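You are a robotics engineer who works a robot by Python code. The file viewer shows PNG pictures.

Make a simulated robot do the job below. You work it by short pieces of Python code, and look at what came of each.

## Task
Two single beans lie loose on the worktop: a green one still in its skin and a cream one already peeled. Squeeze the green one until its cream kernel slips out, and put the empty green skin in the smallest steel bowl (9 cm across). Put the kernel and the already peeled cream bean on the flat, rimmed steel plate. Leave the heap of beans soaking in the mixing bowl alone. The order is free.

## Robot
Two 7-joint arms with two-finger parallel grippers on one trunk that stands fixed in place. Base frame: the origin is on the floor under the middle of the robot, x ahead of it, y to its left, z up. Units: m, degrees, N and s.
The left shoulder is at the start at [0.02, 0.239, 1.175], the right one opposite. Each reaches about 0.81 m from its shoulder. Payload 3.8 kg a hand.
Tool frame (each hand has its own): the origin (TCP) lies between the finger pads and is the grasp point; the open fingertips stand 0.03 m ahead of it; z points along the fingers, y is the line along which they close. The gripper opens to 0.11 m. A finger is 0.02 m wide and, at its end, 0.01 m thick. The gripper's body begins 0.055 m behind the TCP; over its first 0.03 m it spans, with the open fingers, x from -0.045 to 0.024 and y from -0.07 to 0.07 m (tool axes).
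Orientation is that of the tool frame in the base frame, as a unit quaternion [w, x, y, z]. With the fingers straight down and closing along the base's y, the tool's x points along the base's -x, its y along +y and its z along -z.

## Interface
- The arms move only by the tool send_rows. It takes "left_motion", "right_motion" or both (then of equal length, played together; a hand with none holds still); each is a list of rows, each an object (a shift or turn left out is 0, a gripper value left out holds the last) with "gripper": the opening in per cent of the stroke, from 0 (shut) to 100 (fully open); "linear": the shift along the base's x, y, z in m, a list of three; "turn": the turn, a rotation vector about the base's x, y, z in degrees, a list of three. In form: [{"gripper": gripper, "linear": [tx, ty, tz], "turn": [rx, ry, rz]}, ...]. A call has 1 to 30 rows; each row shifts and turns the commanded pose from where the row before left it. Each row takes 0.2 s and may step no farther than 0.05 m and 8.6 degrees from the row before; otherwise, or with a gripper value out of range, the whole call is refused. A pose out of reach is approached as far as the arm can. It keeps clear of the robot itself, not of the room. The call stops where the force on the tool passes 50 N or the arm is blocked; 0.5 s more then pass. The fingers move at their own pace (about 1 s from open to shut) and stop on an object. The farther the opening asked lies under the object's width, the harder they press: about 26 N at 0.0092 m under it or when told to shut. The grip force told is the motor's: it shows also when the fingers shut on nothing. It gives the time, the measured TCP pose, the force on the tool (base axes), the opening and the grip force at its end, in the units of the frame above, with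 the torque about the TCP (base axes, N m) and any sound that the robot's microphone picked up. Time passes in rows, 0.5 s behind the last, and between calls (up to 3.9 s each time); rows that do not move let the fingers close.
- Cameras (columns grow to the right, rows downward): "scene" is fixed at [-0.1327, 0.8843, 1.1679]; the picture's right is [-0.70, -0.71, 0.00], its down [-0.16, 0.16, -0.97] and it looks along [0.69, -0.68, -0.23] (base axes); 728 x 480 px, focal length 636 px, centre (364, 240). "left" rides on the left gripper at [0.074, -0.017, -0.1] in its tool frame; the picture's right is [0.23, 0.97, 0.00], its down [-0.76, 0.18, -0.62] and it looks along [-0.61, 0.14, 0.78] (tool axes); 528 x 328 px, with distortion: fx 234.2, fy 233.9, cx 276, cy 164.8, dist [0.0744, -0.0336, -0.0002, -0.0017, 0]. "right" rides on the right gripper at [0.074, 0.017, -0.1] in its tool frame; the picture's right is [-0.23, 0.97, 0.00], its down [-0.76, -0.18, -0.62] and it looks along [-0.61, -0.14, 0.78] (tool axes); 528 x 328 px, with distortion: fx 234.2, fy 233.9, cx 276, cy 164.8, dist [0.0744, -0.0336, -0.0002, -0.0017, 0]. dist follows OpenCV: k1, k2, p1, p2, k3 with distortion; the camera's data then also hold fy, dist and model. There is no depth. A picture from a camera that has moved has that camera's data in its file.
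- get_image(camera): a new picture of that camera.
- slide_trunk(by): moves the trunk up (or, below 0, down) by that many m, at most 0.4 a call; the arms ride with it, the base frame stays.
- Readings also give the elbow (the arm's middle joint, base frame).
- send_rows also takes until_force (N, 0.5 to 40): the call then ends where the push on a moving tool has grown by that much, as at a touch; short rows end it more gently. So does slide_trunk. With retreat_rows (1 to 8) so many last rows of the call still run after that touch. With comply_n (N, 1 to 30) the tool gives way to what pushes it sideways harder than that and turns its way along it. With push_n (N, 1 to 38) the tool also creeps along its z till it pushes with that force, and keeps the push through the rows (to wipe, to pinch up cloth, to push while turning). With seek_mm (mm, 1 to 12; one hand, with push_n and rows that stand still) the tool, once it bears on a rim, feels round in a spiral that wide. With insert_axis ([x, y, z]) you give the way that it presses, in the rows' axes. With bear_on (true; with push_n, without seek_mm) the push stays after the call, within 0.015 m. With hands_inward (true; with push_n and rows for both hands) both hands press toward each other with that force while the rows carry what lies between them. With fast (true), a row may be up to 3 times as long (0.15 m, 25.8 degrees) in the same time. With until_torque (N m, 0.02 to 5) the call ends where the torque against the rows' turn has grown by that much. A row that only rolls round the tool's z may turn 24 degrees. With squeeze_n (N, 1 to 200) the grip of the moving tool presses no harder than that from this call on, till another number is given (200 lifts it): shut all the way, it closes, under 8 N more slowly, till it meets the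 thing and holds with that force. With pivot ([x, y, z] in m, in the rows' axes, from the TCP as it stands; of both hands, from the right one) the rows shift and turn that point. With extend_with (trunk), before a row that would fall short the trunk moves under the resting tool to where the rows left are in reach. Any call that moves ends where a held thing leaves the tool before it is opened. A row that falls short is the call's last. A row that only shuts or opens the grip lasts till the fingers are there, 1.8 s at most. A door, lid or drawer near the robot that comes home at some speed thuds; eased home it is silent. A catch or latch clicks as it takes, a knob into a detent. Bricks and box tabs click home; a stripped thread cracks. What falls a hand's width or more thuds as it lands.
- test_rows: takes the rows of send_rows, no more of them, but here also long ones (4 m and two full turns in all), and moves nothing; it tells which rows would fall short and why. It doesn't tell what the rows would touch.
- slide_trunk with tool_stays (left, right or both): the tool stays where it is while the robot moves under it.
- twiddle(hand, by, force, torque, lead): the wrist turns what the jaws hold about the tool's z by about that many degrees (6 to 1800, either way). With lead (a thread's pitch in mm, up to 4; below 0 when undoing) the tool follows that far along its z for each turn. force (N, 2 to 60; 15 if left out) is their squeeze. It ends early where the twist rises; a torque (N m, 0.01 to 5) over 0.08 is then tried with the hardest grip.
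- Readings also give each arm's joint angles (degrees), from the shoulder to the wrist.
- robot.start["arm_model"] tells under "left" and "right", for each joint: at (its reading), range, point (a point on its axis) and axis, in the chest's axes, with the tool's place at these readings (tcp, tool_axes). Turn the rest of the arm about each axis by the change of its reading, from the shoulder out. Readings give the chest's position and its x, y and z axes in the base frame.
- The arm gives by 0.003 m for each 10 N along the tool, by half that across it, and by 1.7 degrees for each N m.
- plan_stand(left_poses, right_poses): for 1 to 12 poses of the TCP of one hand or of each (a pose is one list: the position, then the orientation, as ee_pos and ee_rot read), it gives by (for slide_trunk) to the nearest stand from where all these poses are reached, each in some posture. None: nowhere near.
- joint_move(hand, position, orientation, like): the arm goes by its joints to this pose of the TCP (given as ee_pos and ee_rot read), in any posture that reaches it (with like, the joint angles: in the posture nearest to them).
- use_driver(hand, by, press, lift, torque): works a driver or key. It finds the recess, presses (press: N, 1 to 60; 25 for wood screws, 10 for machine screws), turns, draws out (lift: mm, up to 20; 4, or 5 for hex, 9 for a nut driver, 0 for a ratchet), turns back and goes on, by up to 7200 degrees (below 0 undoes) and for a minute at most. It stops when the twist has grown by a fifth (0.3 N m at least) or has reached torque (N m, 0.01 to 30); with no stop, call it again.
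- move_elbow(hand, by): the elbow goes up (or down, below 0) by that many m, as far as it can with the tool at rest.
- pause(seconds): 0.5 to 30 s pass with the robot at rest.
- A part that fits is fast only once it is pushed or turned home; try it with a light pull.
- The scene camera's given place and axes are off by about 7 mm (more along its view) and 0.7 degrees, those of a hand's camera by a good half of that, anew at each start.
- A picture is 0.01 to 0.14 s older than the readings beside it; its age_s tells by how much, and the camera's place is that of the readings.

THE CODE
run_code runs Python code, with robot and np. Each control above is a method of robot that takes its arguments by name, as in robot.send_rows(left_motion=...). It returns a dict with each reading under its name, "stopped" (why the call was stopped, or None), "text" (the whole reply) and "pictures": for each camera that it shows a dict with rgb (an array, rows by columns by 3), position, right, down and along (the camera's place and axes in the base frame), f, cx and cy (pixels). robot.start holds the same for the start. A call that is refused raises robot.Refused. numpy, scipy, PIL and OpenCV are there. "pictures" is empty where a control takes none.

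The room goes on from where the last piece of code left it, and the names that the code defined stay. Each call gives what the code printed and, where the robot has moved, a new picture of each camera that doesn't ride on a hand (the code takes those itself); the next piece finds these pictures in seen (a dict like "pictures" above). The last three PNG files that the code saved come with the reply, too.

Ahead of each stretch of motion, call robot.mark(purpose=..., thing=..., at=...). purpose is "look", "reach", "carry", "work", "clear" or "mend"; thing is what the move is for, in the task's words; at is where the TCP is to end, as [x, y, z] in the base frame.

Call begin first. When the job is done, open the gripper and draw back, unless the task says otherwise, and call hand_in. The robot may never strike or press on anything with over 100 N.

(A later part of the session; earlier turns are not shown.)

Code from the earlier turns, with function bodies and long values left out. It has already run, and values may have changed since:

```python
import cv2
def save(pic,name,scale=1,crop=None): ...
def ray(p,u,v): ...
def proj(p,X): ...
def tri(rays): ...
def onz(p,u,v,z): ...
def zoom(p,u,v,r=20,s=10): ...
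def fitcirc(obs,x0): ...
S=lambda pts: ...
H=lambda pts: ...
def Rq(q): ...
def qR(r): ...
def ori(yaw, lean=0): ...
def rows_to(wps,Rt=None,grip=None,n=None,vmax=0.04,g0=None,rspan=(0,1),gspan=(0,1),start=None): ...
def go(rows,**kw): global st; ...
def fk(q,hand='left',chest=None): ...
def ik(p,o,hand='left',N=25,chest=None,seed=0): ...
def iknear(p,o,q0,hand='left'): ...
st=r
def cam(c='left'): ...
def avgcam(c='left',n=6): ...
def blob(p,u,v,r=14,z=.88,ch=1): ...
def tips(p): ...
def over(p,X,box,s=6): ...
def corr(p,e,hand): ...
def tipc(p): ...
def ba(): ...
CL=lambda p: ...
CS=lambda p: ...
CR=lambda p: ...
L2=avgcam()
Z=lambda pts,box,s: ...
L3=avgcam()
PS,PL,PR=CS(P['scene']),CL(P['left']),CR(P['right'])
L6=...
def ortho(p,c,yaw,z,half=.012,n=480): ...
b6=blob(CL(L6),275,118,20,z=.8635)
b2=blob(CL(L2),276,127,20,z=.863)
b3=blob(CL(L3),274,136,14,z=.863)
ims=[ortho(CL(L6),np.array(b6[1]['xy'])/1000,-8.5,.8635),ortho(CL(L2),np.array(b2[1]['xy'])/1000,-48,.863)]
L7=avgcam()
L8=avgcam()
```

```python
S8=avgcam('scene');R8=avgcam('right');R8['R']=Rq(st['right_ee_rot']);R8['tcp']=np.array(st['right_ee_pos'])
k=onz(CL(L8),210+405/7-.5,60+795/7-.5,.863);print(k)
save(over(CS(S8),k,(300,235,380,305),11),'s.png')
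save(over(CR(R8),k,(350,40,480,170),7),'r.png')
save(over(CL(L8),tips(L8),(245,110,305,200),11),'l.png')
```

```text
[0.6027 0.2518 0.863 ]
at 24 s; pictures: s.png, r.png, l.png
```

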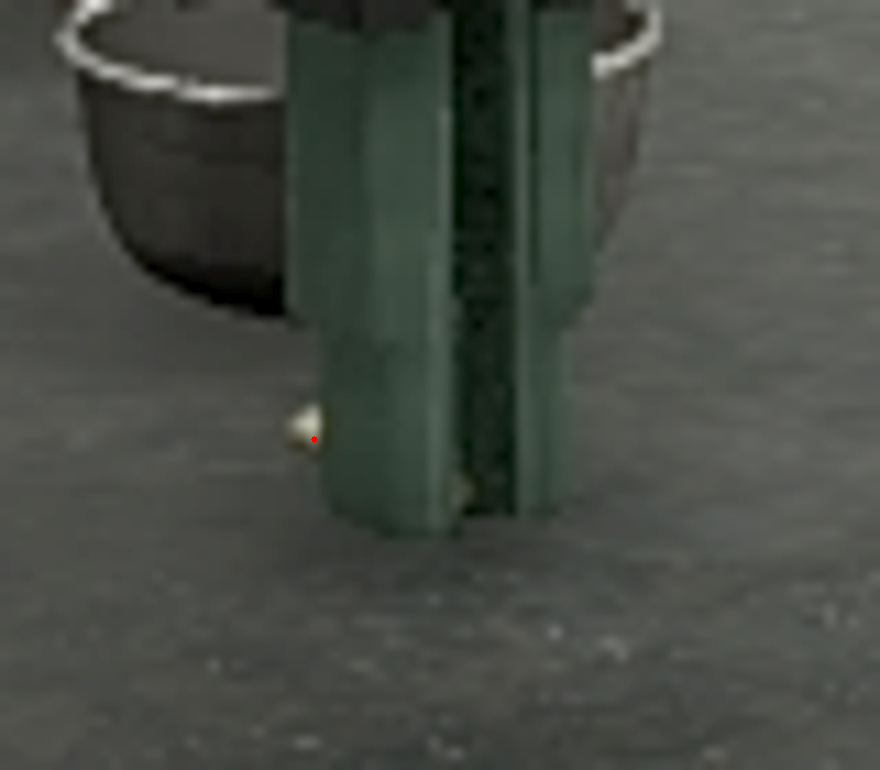

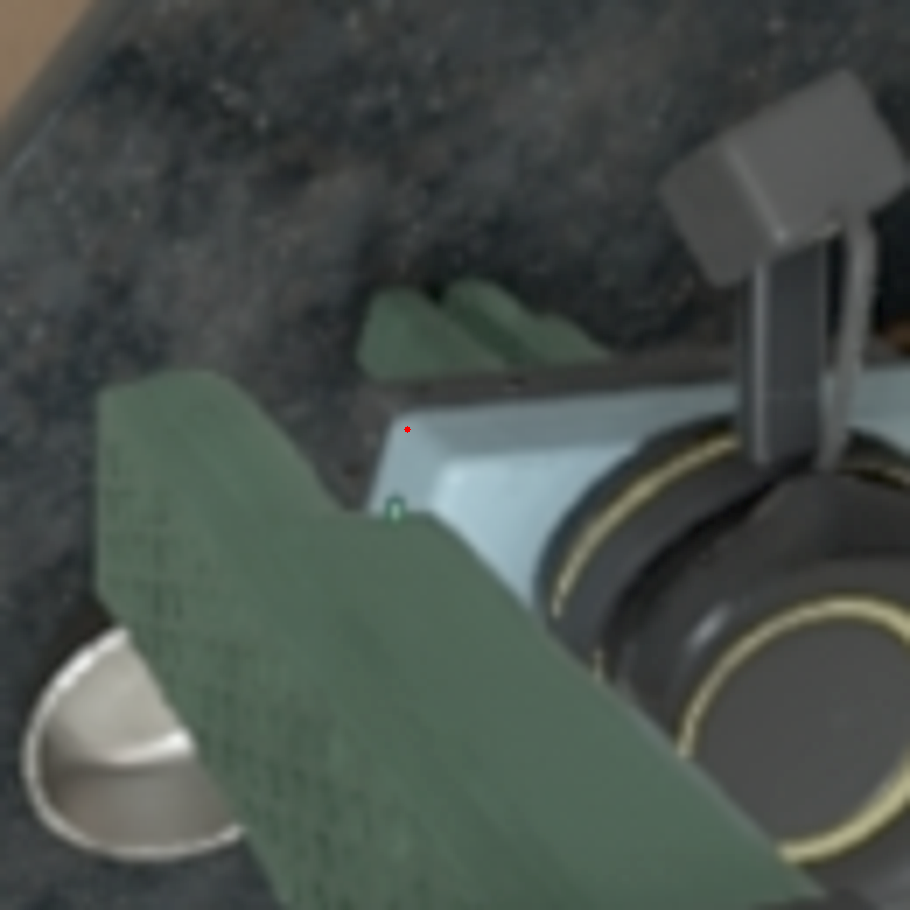

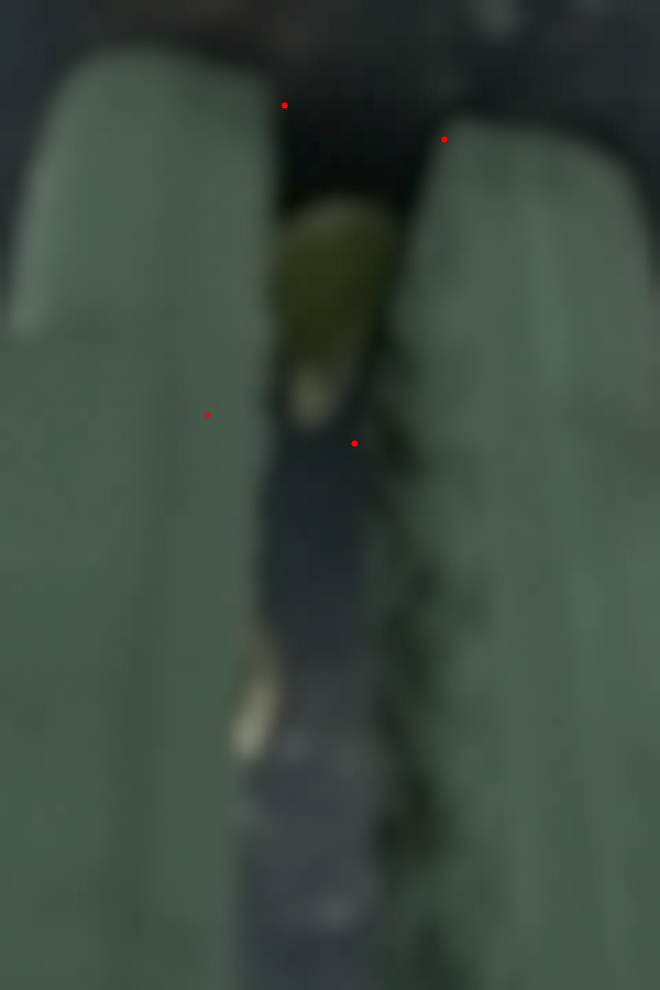

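```python
robot.mark(purpose="reach",thing="empty green skin",at=[0.574,0.2535,0.8905])
go([{'linear':[0,0,-0.0009]},{'gripper':4.6},{'gripper':4.6},{'gripper':4.6}])
L9=avgcam();save(over(CL(L9),tips(L9),(245,110,305,200),11),'l.png')
```

```text
{'stopped': None, 't': 24.6, 'left_ee_pos': [0.5738, 0.2538, 0.89], 'left_ee_rot': [0.001, 0.069, 0.998, 0.0], 'left_force': [0.3, 0.1, 2.3], 'left_mean force': [0.33, -0.47, 2.26], 'left_wrist_torque': [0.02, -0.01, -0.05], 'left_width': 0.0054, 'left_grip_force': 0.1, 'left_joint angles': [69.9, 29.4, -68.6, 61.9, 69.4, -91.3, 20.9], 'left_elbow': [0.303, 0.3715, 1.0832]}
["left joints allow a turn about the tool's z of: [190.0, -200.0]"]
at 25 s; pictures: scene, l.png
```

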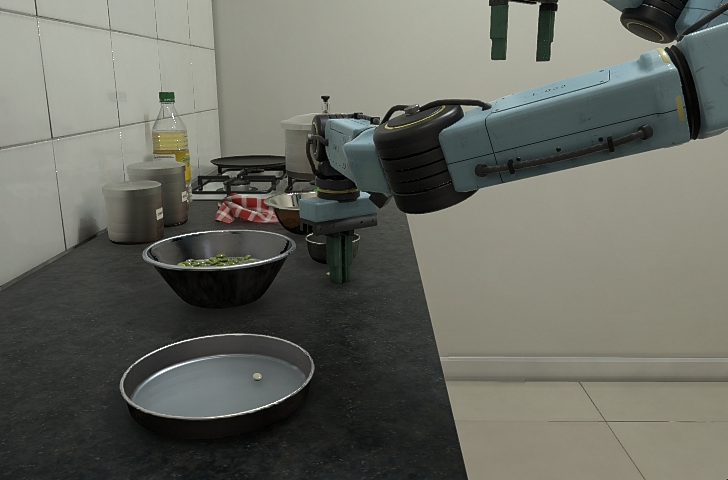

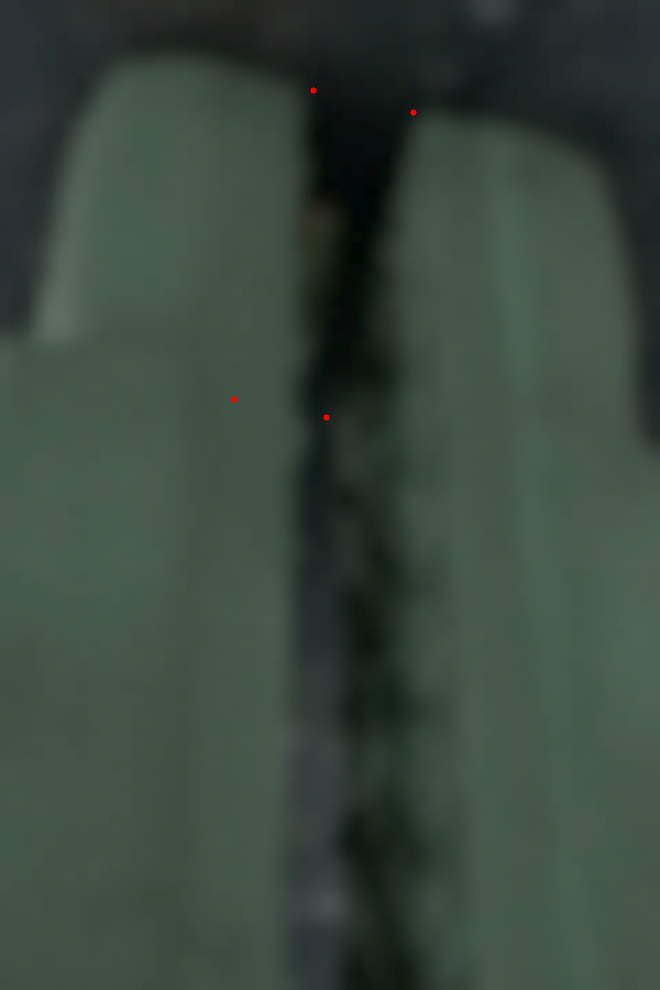

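```python
go([{'gripper':1.2},{'gripper':1.2},{'gripper':1.2}])
L9=avgcam();save(over(CL(L9),tips(L9),(245,110,305,200),11),'l.png')
S9=avgcam('scene');save(over(CS(S9),k,(300,235,380,305),11),'s.png')
```

```text
{'stopped': None, 't': 25.6, 'left_ee_pos': [0.5737, 0.2538, 0.89], 'left_ee_rot': [0.001, 0.069, 0.998, 0.0], 'left_force': [0.4, 0.7, 2.7], 'left_mean force': [0.19, 0.04, 2.72], 'left_wrist_torque': [0.02, -0.01, -0.03], 'left_width': 0.0001, 'left_grip_force': 24.3, 'left_joint angles': [69.8, 29.4, -68.6, 62.0, 69.4, -91.3, 21.0], 'left_elbow': [0.303, 0.3715, 1.0832]}
["left joints allow a turn about the tool's z of: [190.0, -200.0]"]
at 26 s; pictures: scene, l.png, s.png
```

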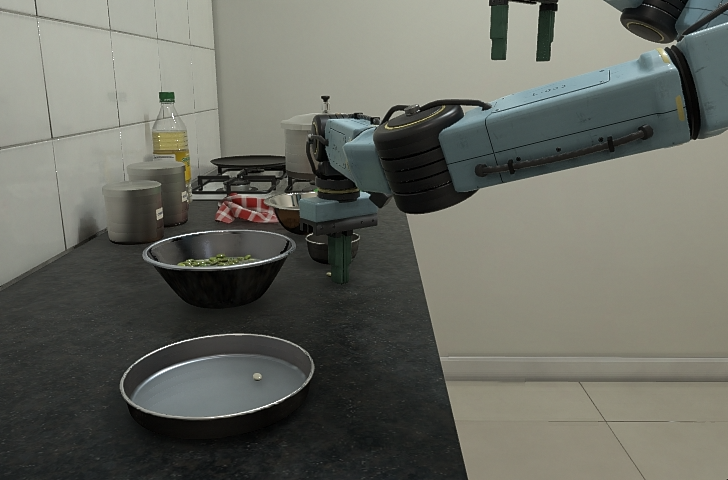

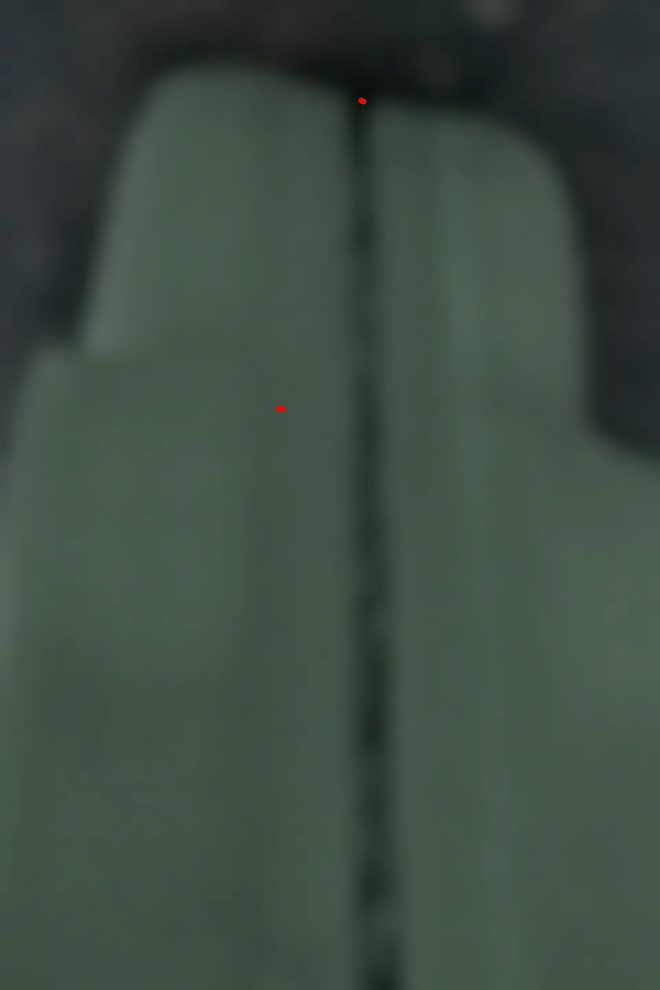

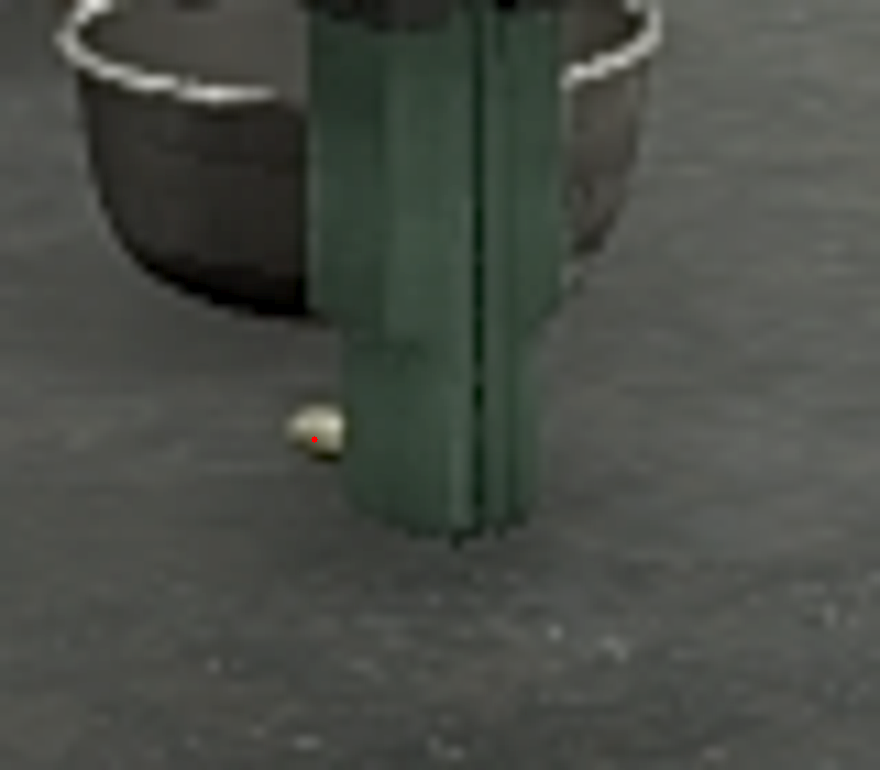

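```python
ob=ori(-10,18);tipb=np.array([0.666,0.183,0.873]);tb=tipb-ob.apply([0,0,.03]);print(tb)
p=st['left_ee_pos']
mid=(0.583,0.246,0.955)
rows=rows_to([(p[0],p[1],0.93),mid],ori(-9,5),None,n=5,rspan=(.2,1))
rows2=rows_to([(0.60,0.232,0.985),(tb[0]-.015,tb[1]+.003,0.985),tb],ob,None,n=9,start=(mid,ori(-9,5)))
t=robot.test_rows(left_motion=rows+rows2)['text'];print(t)
robot.mark(purpose="carry",thing="empty green skin",at=[float(a) for a in tb])
go(rows)
L10=avgcam();save(L10,'l.png',2);save(over(CL(L10),tips(L10),(210,60,340,180),7),'l2.png')
S10=avgcam('scene');save(over(CS(S10),k,(295,215,385,305),10),'s.png')
```

```text
[0.6569 0.1846 0.9015]
every row is in reach
{'stopped': None, 't': 27.0, 'left_ee_pos': [0.5834, 0.2457, 0.9553], 'left_ee_rot': [0.042, 0.08, 0.996, -0.001], 'left_force': [-0.5, -0.4, 0.1], 'left_wrist_torque': [0.01, 0.03, -0.01], 'left_width': 0.0001, 'left_grip_force': 24.4, 'left_joint angles': [75.2, 31.2, -67.9, 67.3, 70.6, -93.6, 23.1], 'left_elbow': [0.3006, 0.3819, 1.1135]}
["left joints allow a turn about the tool's z of: [190.0, -150.0]"]
at 27 s; pictures: scene, l.png, l2.png, s.png
```

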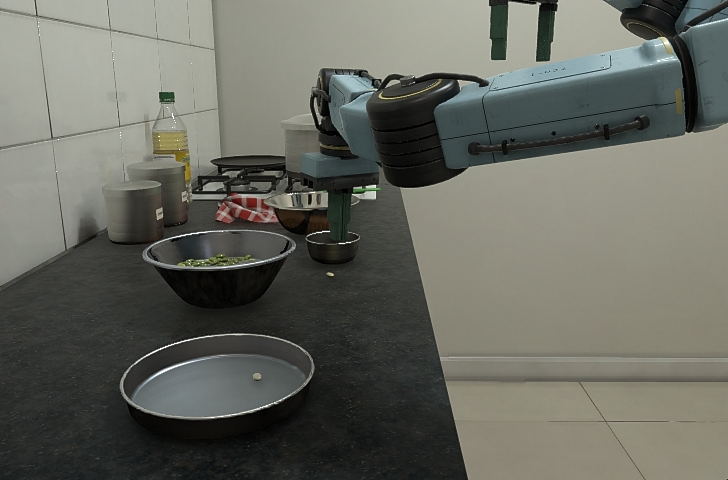

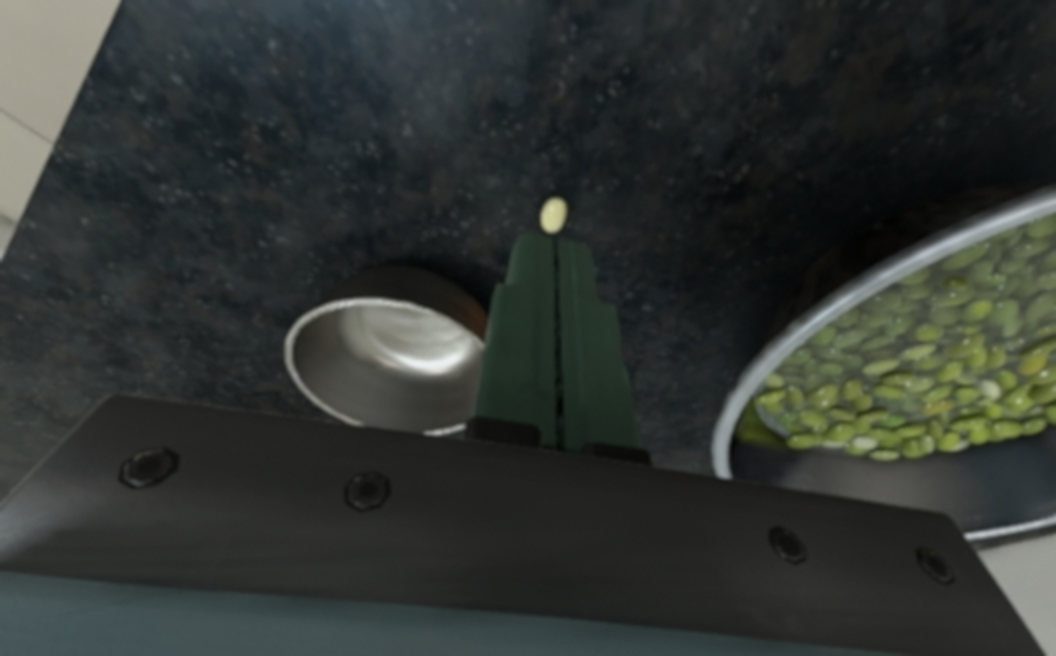

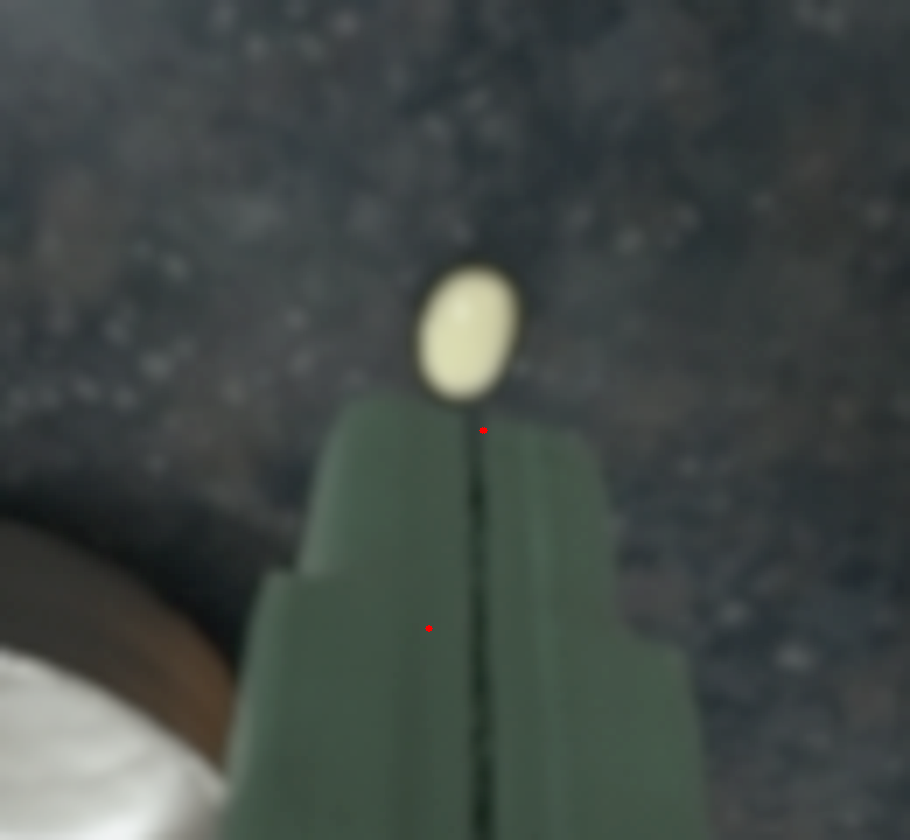

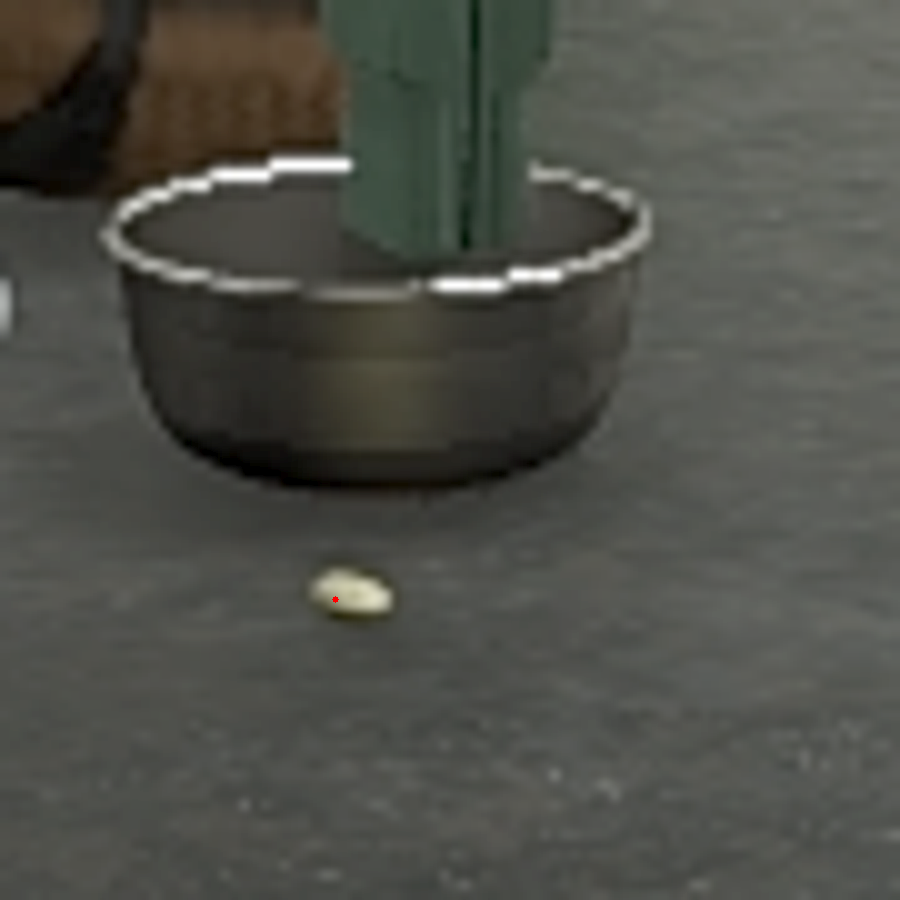

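```python
bk=blob(CL(L10),276,107,16,z=.863);print(bk)
sm,err=fitcirc([(PS,S([(823,272),(860,251),(930,244),(1000,249),(1040,268),(1000,290),(930,296),(860,290)])),(CL(L10),H([(289,352),(300,322),(330,306),(370,301),(420,310),(470,336),(300,385),(340,417),(450,432)]))],[.66,.17,.91,.045]);print(sm,err)
tipb=np.array([sm[0],sm[1],0.873]);tb=tipb-ob.apply([0,0,.03])
assert np.linalg.norm(tipb[:2]-[.667,.183])<.01
p=st['left_ee_pos']
rows=rows_to([(tb[0]-.025,tb[1]+.003,0.975),(tb[0]-.012,tb[1]+.002,0.96),tb],ob,None,n=9,rspan=(0,.75))
print(np.array(p)+np.cumsum([r['linear'] for r in rows],0))
t=robot.test_rows(left_motion=rows)['text'];print(t);assert t.startswith('every')
robot.mark(purpose="carry",thing="empty green skin",at=[float(a) for a in tb])
go(rows)
L11=avgcam();save(L11,'l.png',2)
```

```text
((276.1152648925781, 107.26725769042969), {'xy': (602.4, 247.1), 'size': (9.7, 15.7), 'ang': -8.3})
[0.6682 0.183  0.9003 0.0449] 1.5362371188050492
[[0.5864 0.2422 0.9565]
 [0.5947 0.233  0.9593]
 [0.6072 0.2197 0.9625]
 [0.6228 0.2046 0.9631]
 [0.6393 0.1918 0.9544]
 [0.6498 0.1867 0.9362]
 [0.6552 0.1853 0.9186]
 [0.6581 0.1848 0.9062]
 [0.6591 0.1846 0.9015]]
every row is in reach
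{'stopped': None, 't': 29.1, 'left_ee_pos': [0.6609, 0.1843, 0.9003], 'left_ee_rot': [0.158, 0.087, 0.984, -0.015], 'left_force': [-0.4, 0.3, -0.5], 'left_wrist_torque': [-0.02, -0.04, 0.02], 'left_width': 0.0001, 'left_grip_force': 24.3, 'left_joint angles': [72.5, 16.9, -67.9, 47.3, 61.1, -73.0, 17.8], 'left_elbow': [0.3266, 0.3028, 1.0889]}
["left joints allow a turn about the tool's z of: [190.0, -160.0]"]
at 29 s; pictures: scene, l.png
```

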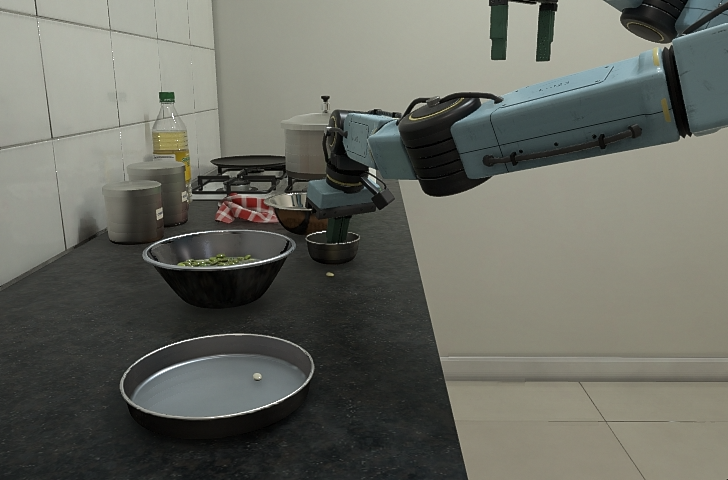

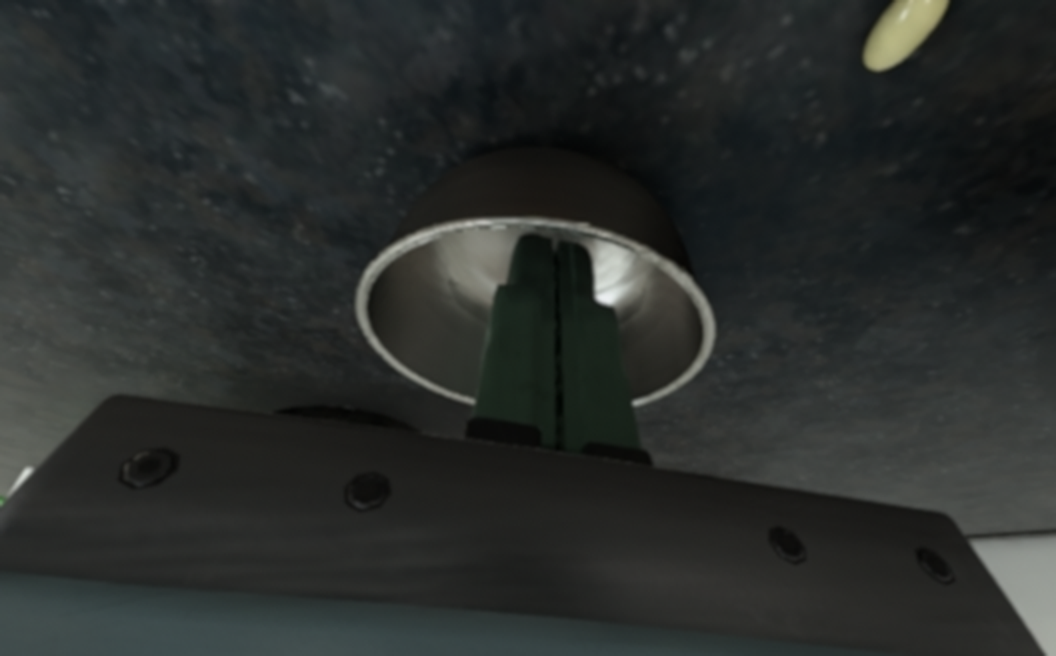

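```python
robot.mark(purpose="clear",thing="empty green skin",at=[float(a) for a in tb])
go([{'gripper':20},{'gripper':20}])
L12=avgcam();save(over(CL(L12),tips(L12),(190,70,360,210),6),'l.png')
R12=avgcam('right');save(R12,'r.png',7,(330,80,440,190))
```

```text
{'stopped': None, 't': 29.9, 'left_ee_pos': [0.6609, 0.1842, 0.9004], 'left_ee_rot': [0.158, 0.087, 0.984, -0.015], 'left_force': [-0.1, -0.3, -0.6], 'left_mean force': [-0.03, -0.05, 0.2], 'left_wrist_torque': [-0.03, 0.02, 0.0], 'left_width': 0.0219, 'left_grip_force': 0.1, 'left_joint angles': [72.5, 16.9, -67.9, 47.4, 61.1, -73.0, 17.8], 'left_elbow': [0.3266, 0.3028, 1.0889]}
["left joints allow a turn about the tool's z of: [190.0, -160.0]"]
at 30 s; pictures: scene, l.png, r.png
```

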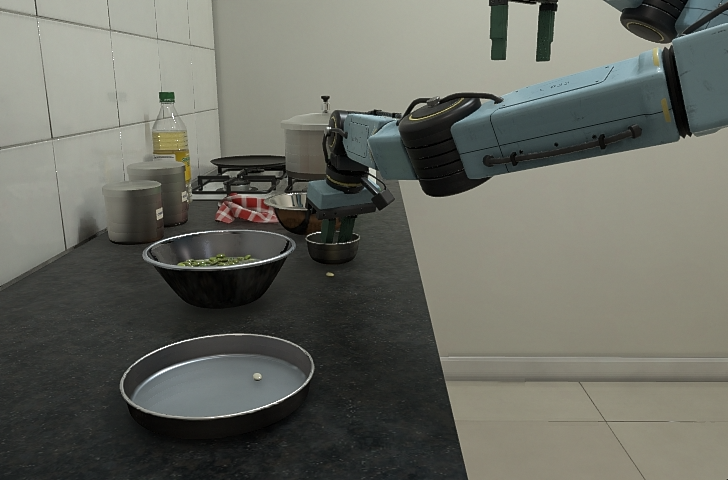

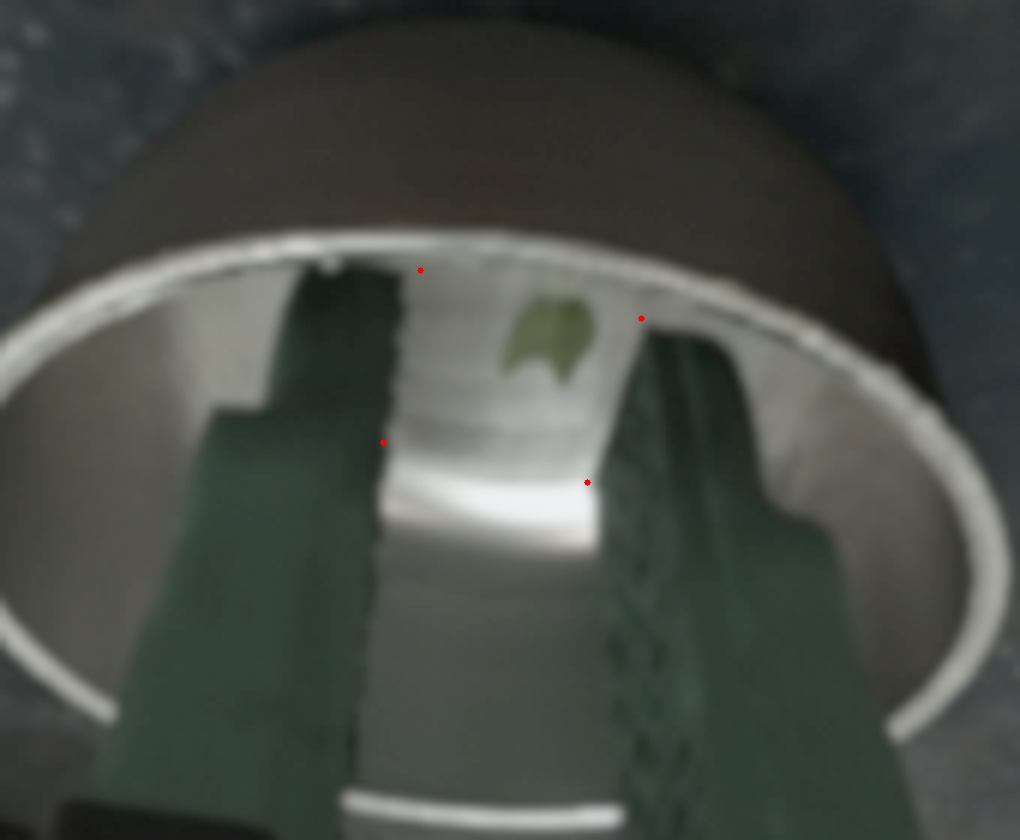

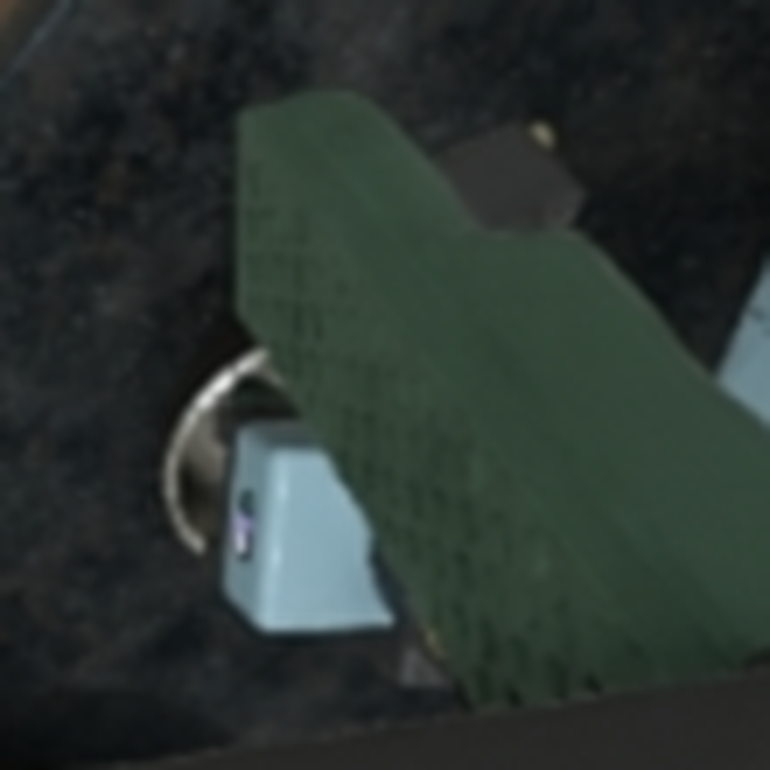

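```python
p=st['left_ee_pos'];kx,ky=0.6024,0.2471
rows=rows_to([(p[0]-.012,p[1]+.002,1.0),(kx,ky,0.99),(kx,ky,0.903)],ori(-8),None,n=12,rspan=(.15,.8))
print(np.array(p)+np.cumsum([r['linear'] for r in rows],0))
t=robot.test_rows(left_motion=rows+[{'linear':[0,0,-.013]}])['text'];print(t);assert t.startswith('every')
robot.mark(purpose="reach",thing="cream kernel",at=[kx,ky,0.891])
go(rows)
L13=avgcam();save(over(CL(L13),tips(L13),(210,60,340,180),7),'l.png')
u,v=proj(CL(L13),[kx,ky,.863])[0];bk=blob(CL(L13),u,v,20,z=.863);print(bk)
```

```text
[[0.6605 0.1843 0.9039]
 [0.659  0.1848 0.9136]
 [0.6561 0.1866 0.9279]
 [0.651  0.1908 0.9452]
 [0.6424 0.1993 0.9622]
 [0.6292 0.214  0.9716]
 [0.6161 0.2298 0.9647]
 [0.6081 0.2398 0.9482]
 [0.6043 0.2447 0.9309]
 [0.6028 0.2466 0.9163]
 [0.6024 0.2471 0.9065]
 [0.6024 0.2471 0.903 ]]
every row is in reach
{'stopped': None, 't': 33.2, 'left_ee_pos': [0.601, 0.2473, 0.9024], 'left_ee_rot': [0.0, 0.071, 0.997, 0.001], 'left_force': [0.6, -0.3, 0.2], 'left_wrist_torque': [0.03, 0.01, -0.01], 'left_width': 0.0219, 'left_grip_force': 0.1, 'left_joint angles': [73.5, 23.4, -69.1, 50.2, 69.2, -90.9, 15.6], 'left_elbow': [0.3178, 0.3447, 1.0981]}
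["left joints allow a turn about the tool's z of: [190.0, -160.0]"]
((273.4087219238281, 128.96627807617188), {'xy': (605.2, 247.3), 'size': (9.1, 16.5), 'ang': -7.7})
at 33 s; pictures: scene, l.png
```

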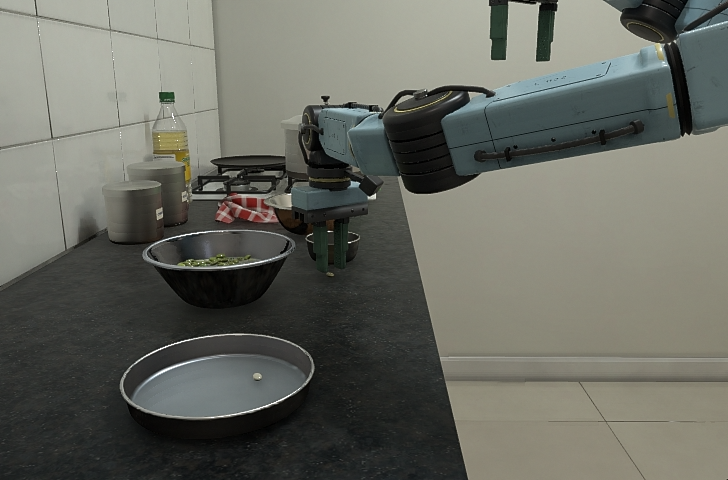

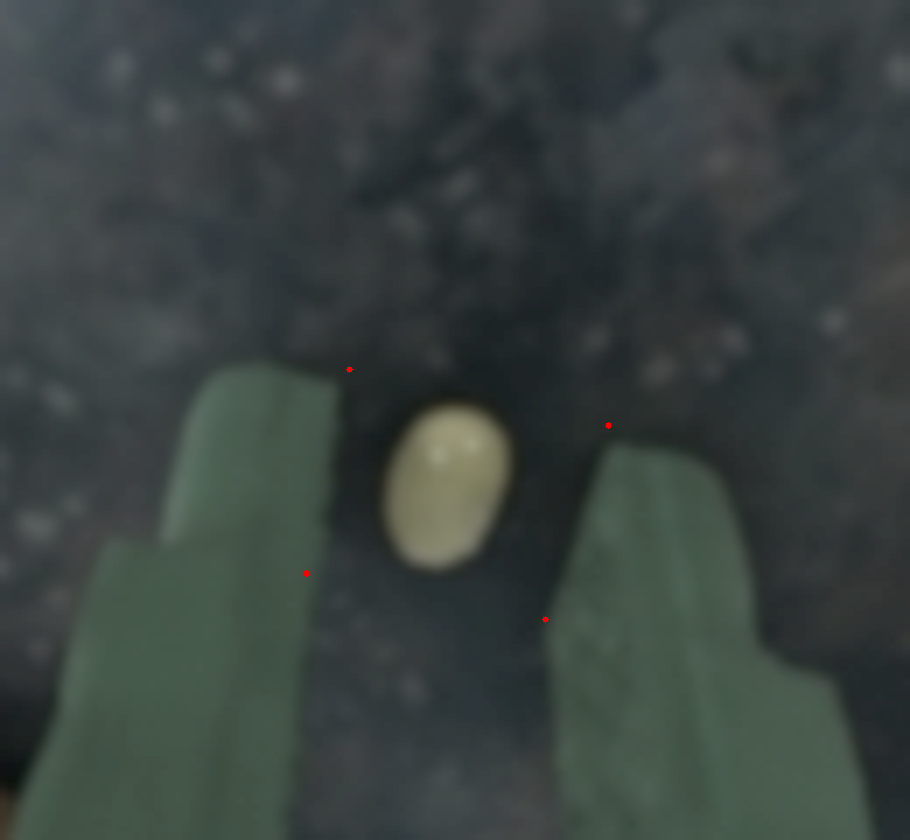

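```python
robot.mark(purpose="reach",thing="cream kernel",at=[0.604,0.247,0.891])
go(rows_to([(0.6038,0.2469,0.8910)],None,None,n=4)+[{},{'gripper':6.0},{'gripper':6.0},{'gripper':6.0}])
L14=avgcam();save(over(CL(L14),tips(L14),(210,60,340,180),7),'l.png')
```

```text
{'stopped': None, 't': 35.1, 'left_ee_pos': [0.6049, 0.2471, 0.8914], 'left_ee_rot': [-0.004, 0.072, 0.997, -0.002], 'left_force': [-0.3, -0.2, -0.5], 'left_mean force': [-0.26, -0.18, 0.01], 'left_wrist_torque': [-0.01, -0.03, -0.04], 'left_width': 0.0089, 'left_grip_force': 6.8, 'left_joint angles': [73.1, 22.0, -69.0, 46.8, 69.0, -89.7, 13.8], 'left_elbow': [0.3162, 0.3325, 1.0949]}
["left joints allow a turn about the tool's z of: [180.0, -160.0]"]
at 35 s; pictures: scene, l.png
```

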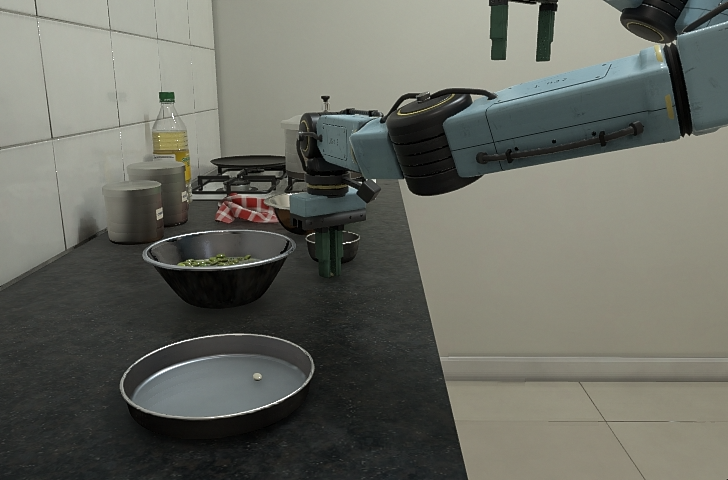

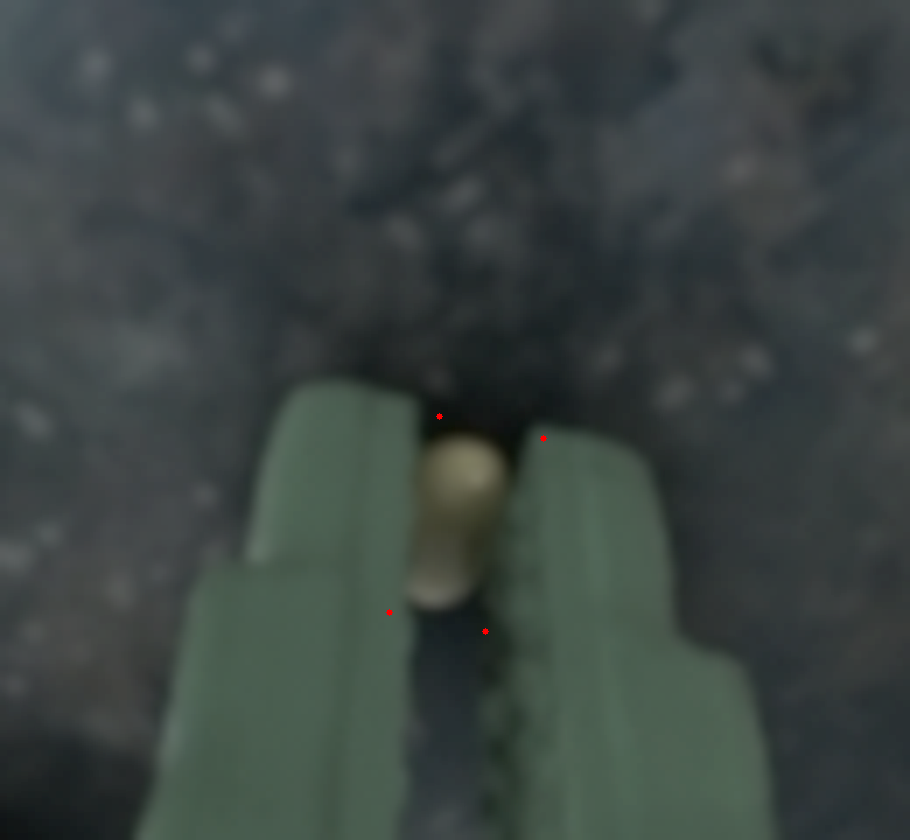

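```python
p=st['left_ee_pos'];tx,ty=0.392,0.584
rows=rows_to([(p[0],p[1],1.02),(0.47,0.27,1.0),(tx,ty,1.04),(tx,ty,0.898)],ori(-15),None,n=18)+[{'linear':[0,0,-.002]},{'linear':[0,0,-.0012]},{}]
Q=np.array(p)+np.cumsum([r.get('linear',[0,0,0]) for r in rows],0);cl=np.linalg.norm(Q[:,:2]-[.6366,.4203],axis=1)-.105;print(np.c_[Q,cl])
t=robot.test_rows(left_motion=rows)['text'];print(t);assert t.startswith('every') and cl.min()>.04
robot.mark(purpose="carry",thing="cream kernel",at=[tx,ty,0.8945])
go(rows)
L15=avgcam();save(L15,'l.png',2)
```

```text
[[0.6048 0.2471 0.896  0.0711]
 [0.6039 0.2473 0.9091 0.071 ]
 [0.5995 0.2487 0.9291 0.0706]
 [0.5881 0.254  0.9527 0.0683]
 [0.568  0.2672 0.9738 0.0628]
 [0.5431 0.2894 0.9883 0.0558]
 [0.5176 0.3185 0.997  0.0516]
 [0.4934 0.3523 1.0013 0.0535]
 [0.4712 0.3889 1.0022 0.0634]
 [0.4513 0.4268 0.9999 0.0804]
 [0.434  0.4644 0.9943 0.1023]
 [0.4195 0.5001 0.9853 0.1264]
 [0.4079 0.5321 0.9722 0.1496]
 [0.3995 0.5578 0.9548 0.1691]
 [0.3945 0.5746 0.9345 0.1821]
 [0.3925 0.582  0.9156 0.1878]
 [0.392  0.5839 0.9026 0.1892]
 [0.392  0.584  0.898  0.1893]
 [0.392  0.584  0.896  0.1893]
 [0.392  0.584  0.8948 0.1893]
 [0.392  0.584  0.8948 0.1893]]
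every row is in reach
{'stopped': None, 't': 39.6, 'left_ee_pos': [0.3931, 0.5845, 0.8945], 'left_ee_rot': [0.005, 0.129, 0.992, 0.001], 'left_force': [1.2, -0.1, 0.2], 'left_wrist_torque': [0.02, 0.02, -0.02], 'left_width': 0.0089, 'left_grip_force': 6.7, 'left_joint angles': [55.1, 79.2, -64.2, 79.6, 85.4, -80.0, -15.4], 'left_elbow': [0.095, 0.551, 1.1399]}
["left joints allow a turn about the tool's z of: [150.0, -180.0]"]
at 40 s; pictures: scene, l.png
```

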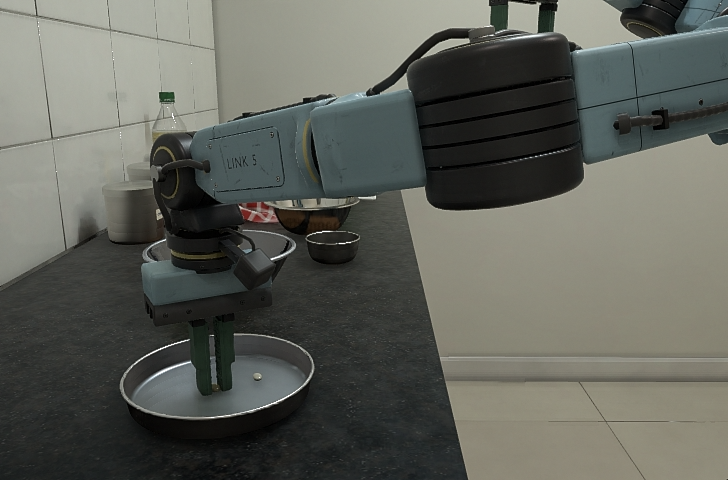

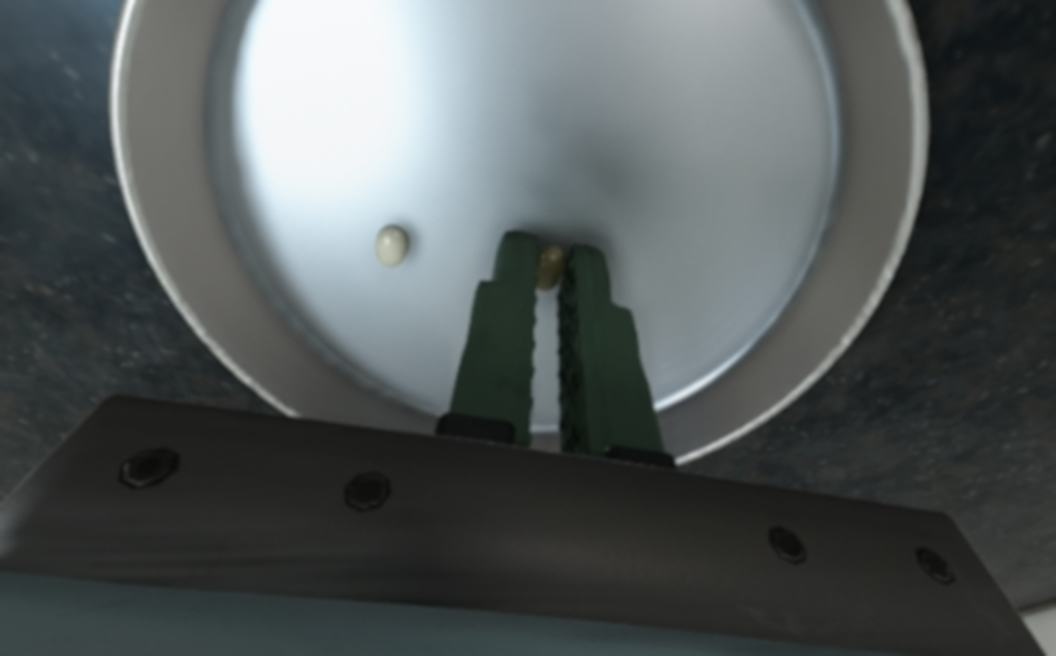

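```python
p=st['left_ee_pos'];end=(0.375,0.555,1.06)
rows=rows_to([(p[0],p[1],0.99),end],None,100,n=8,gspan=(.3,1))
t=robot.test_rows(left_motion=rows)['text'];print(t);assert t.startswith('every')
robot.mark(purpose="clear",thing="cream kernel",at=list(end))
go([{'gripper':22}]+rows)
L16=avgcam();save(L16,'l.png',2)
R16=avgcam('right',10);save(R16,'r.png',8,(330,80,440,190))
S16=avgcam('scene');save(S16,'s.png',4,(100,170,420,450))
```

```text
every row is in reach
{'stopped': None, 't': 42.1, 'left_ee_pos': [0.3742, 0.5554, 1.0595], 'left_ee_rot': [0.004, 0.129, 0.992, 0.001], 'left_force': [-0.4, 0.2, -0.7], 'left_wrist_torque': [0.01, 0.0, -0.02], 'left_width': 0.11, 'left_grip_force': 0.0, 'left_joint angles': [68.3, 83.1, -52.6, 90.5, 87.4, -105.5, -8.6], 'left_elbow': [0.0857, 0.555, 1.1679]}
["left joints allow a turn about the tool's z of: [160.0, -180.0]"]
at 42 s; pictures: scene, l.png, r.png, s.png
```

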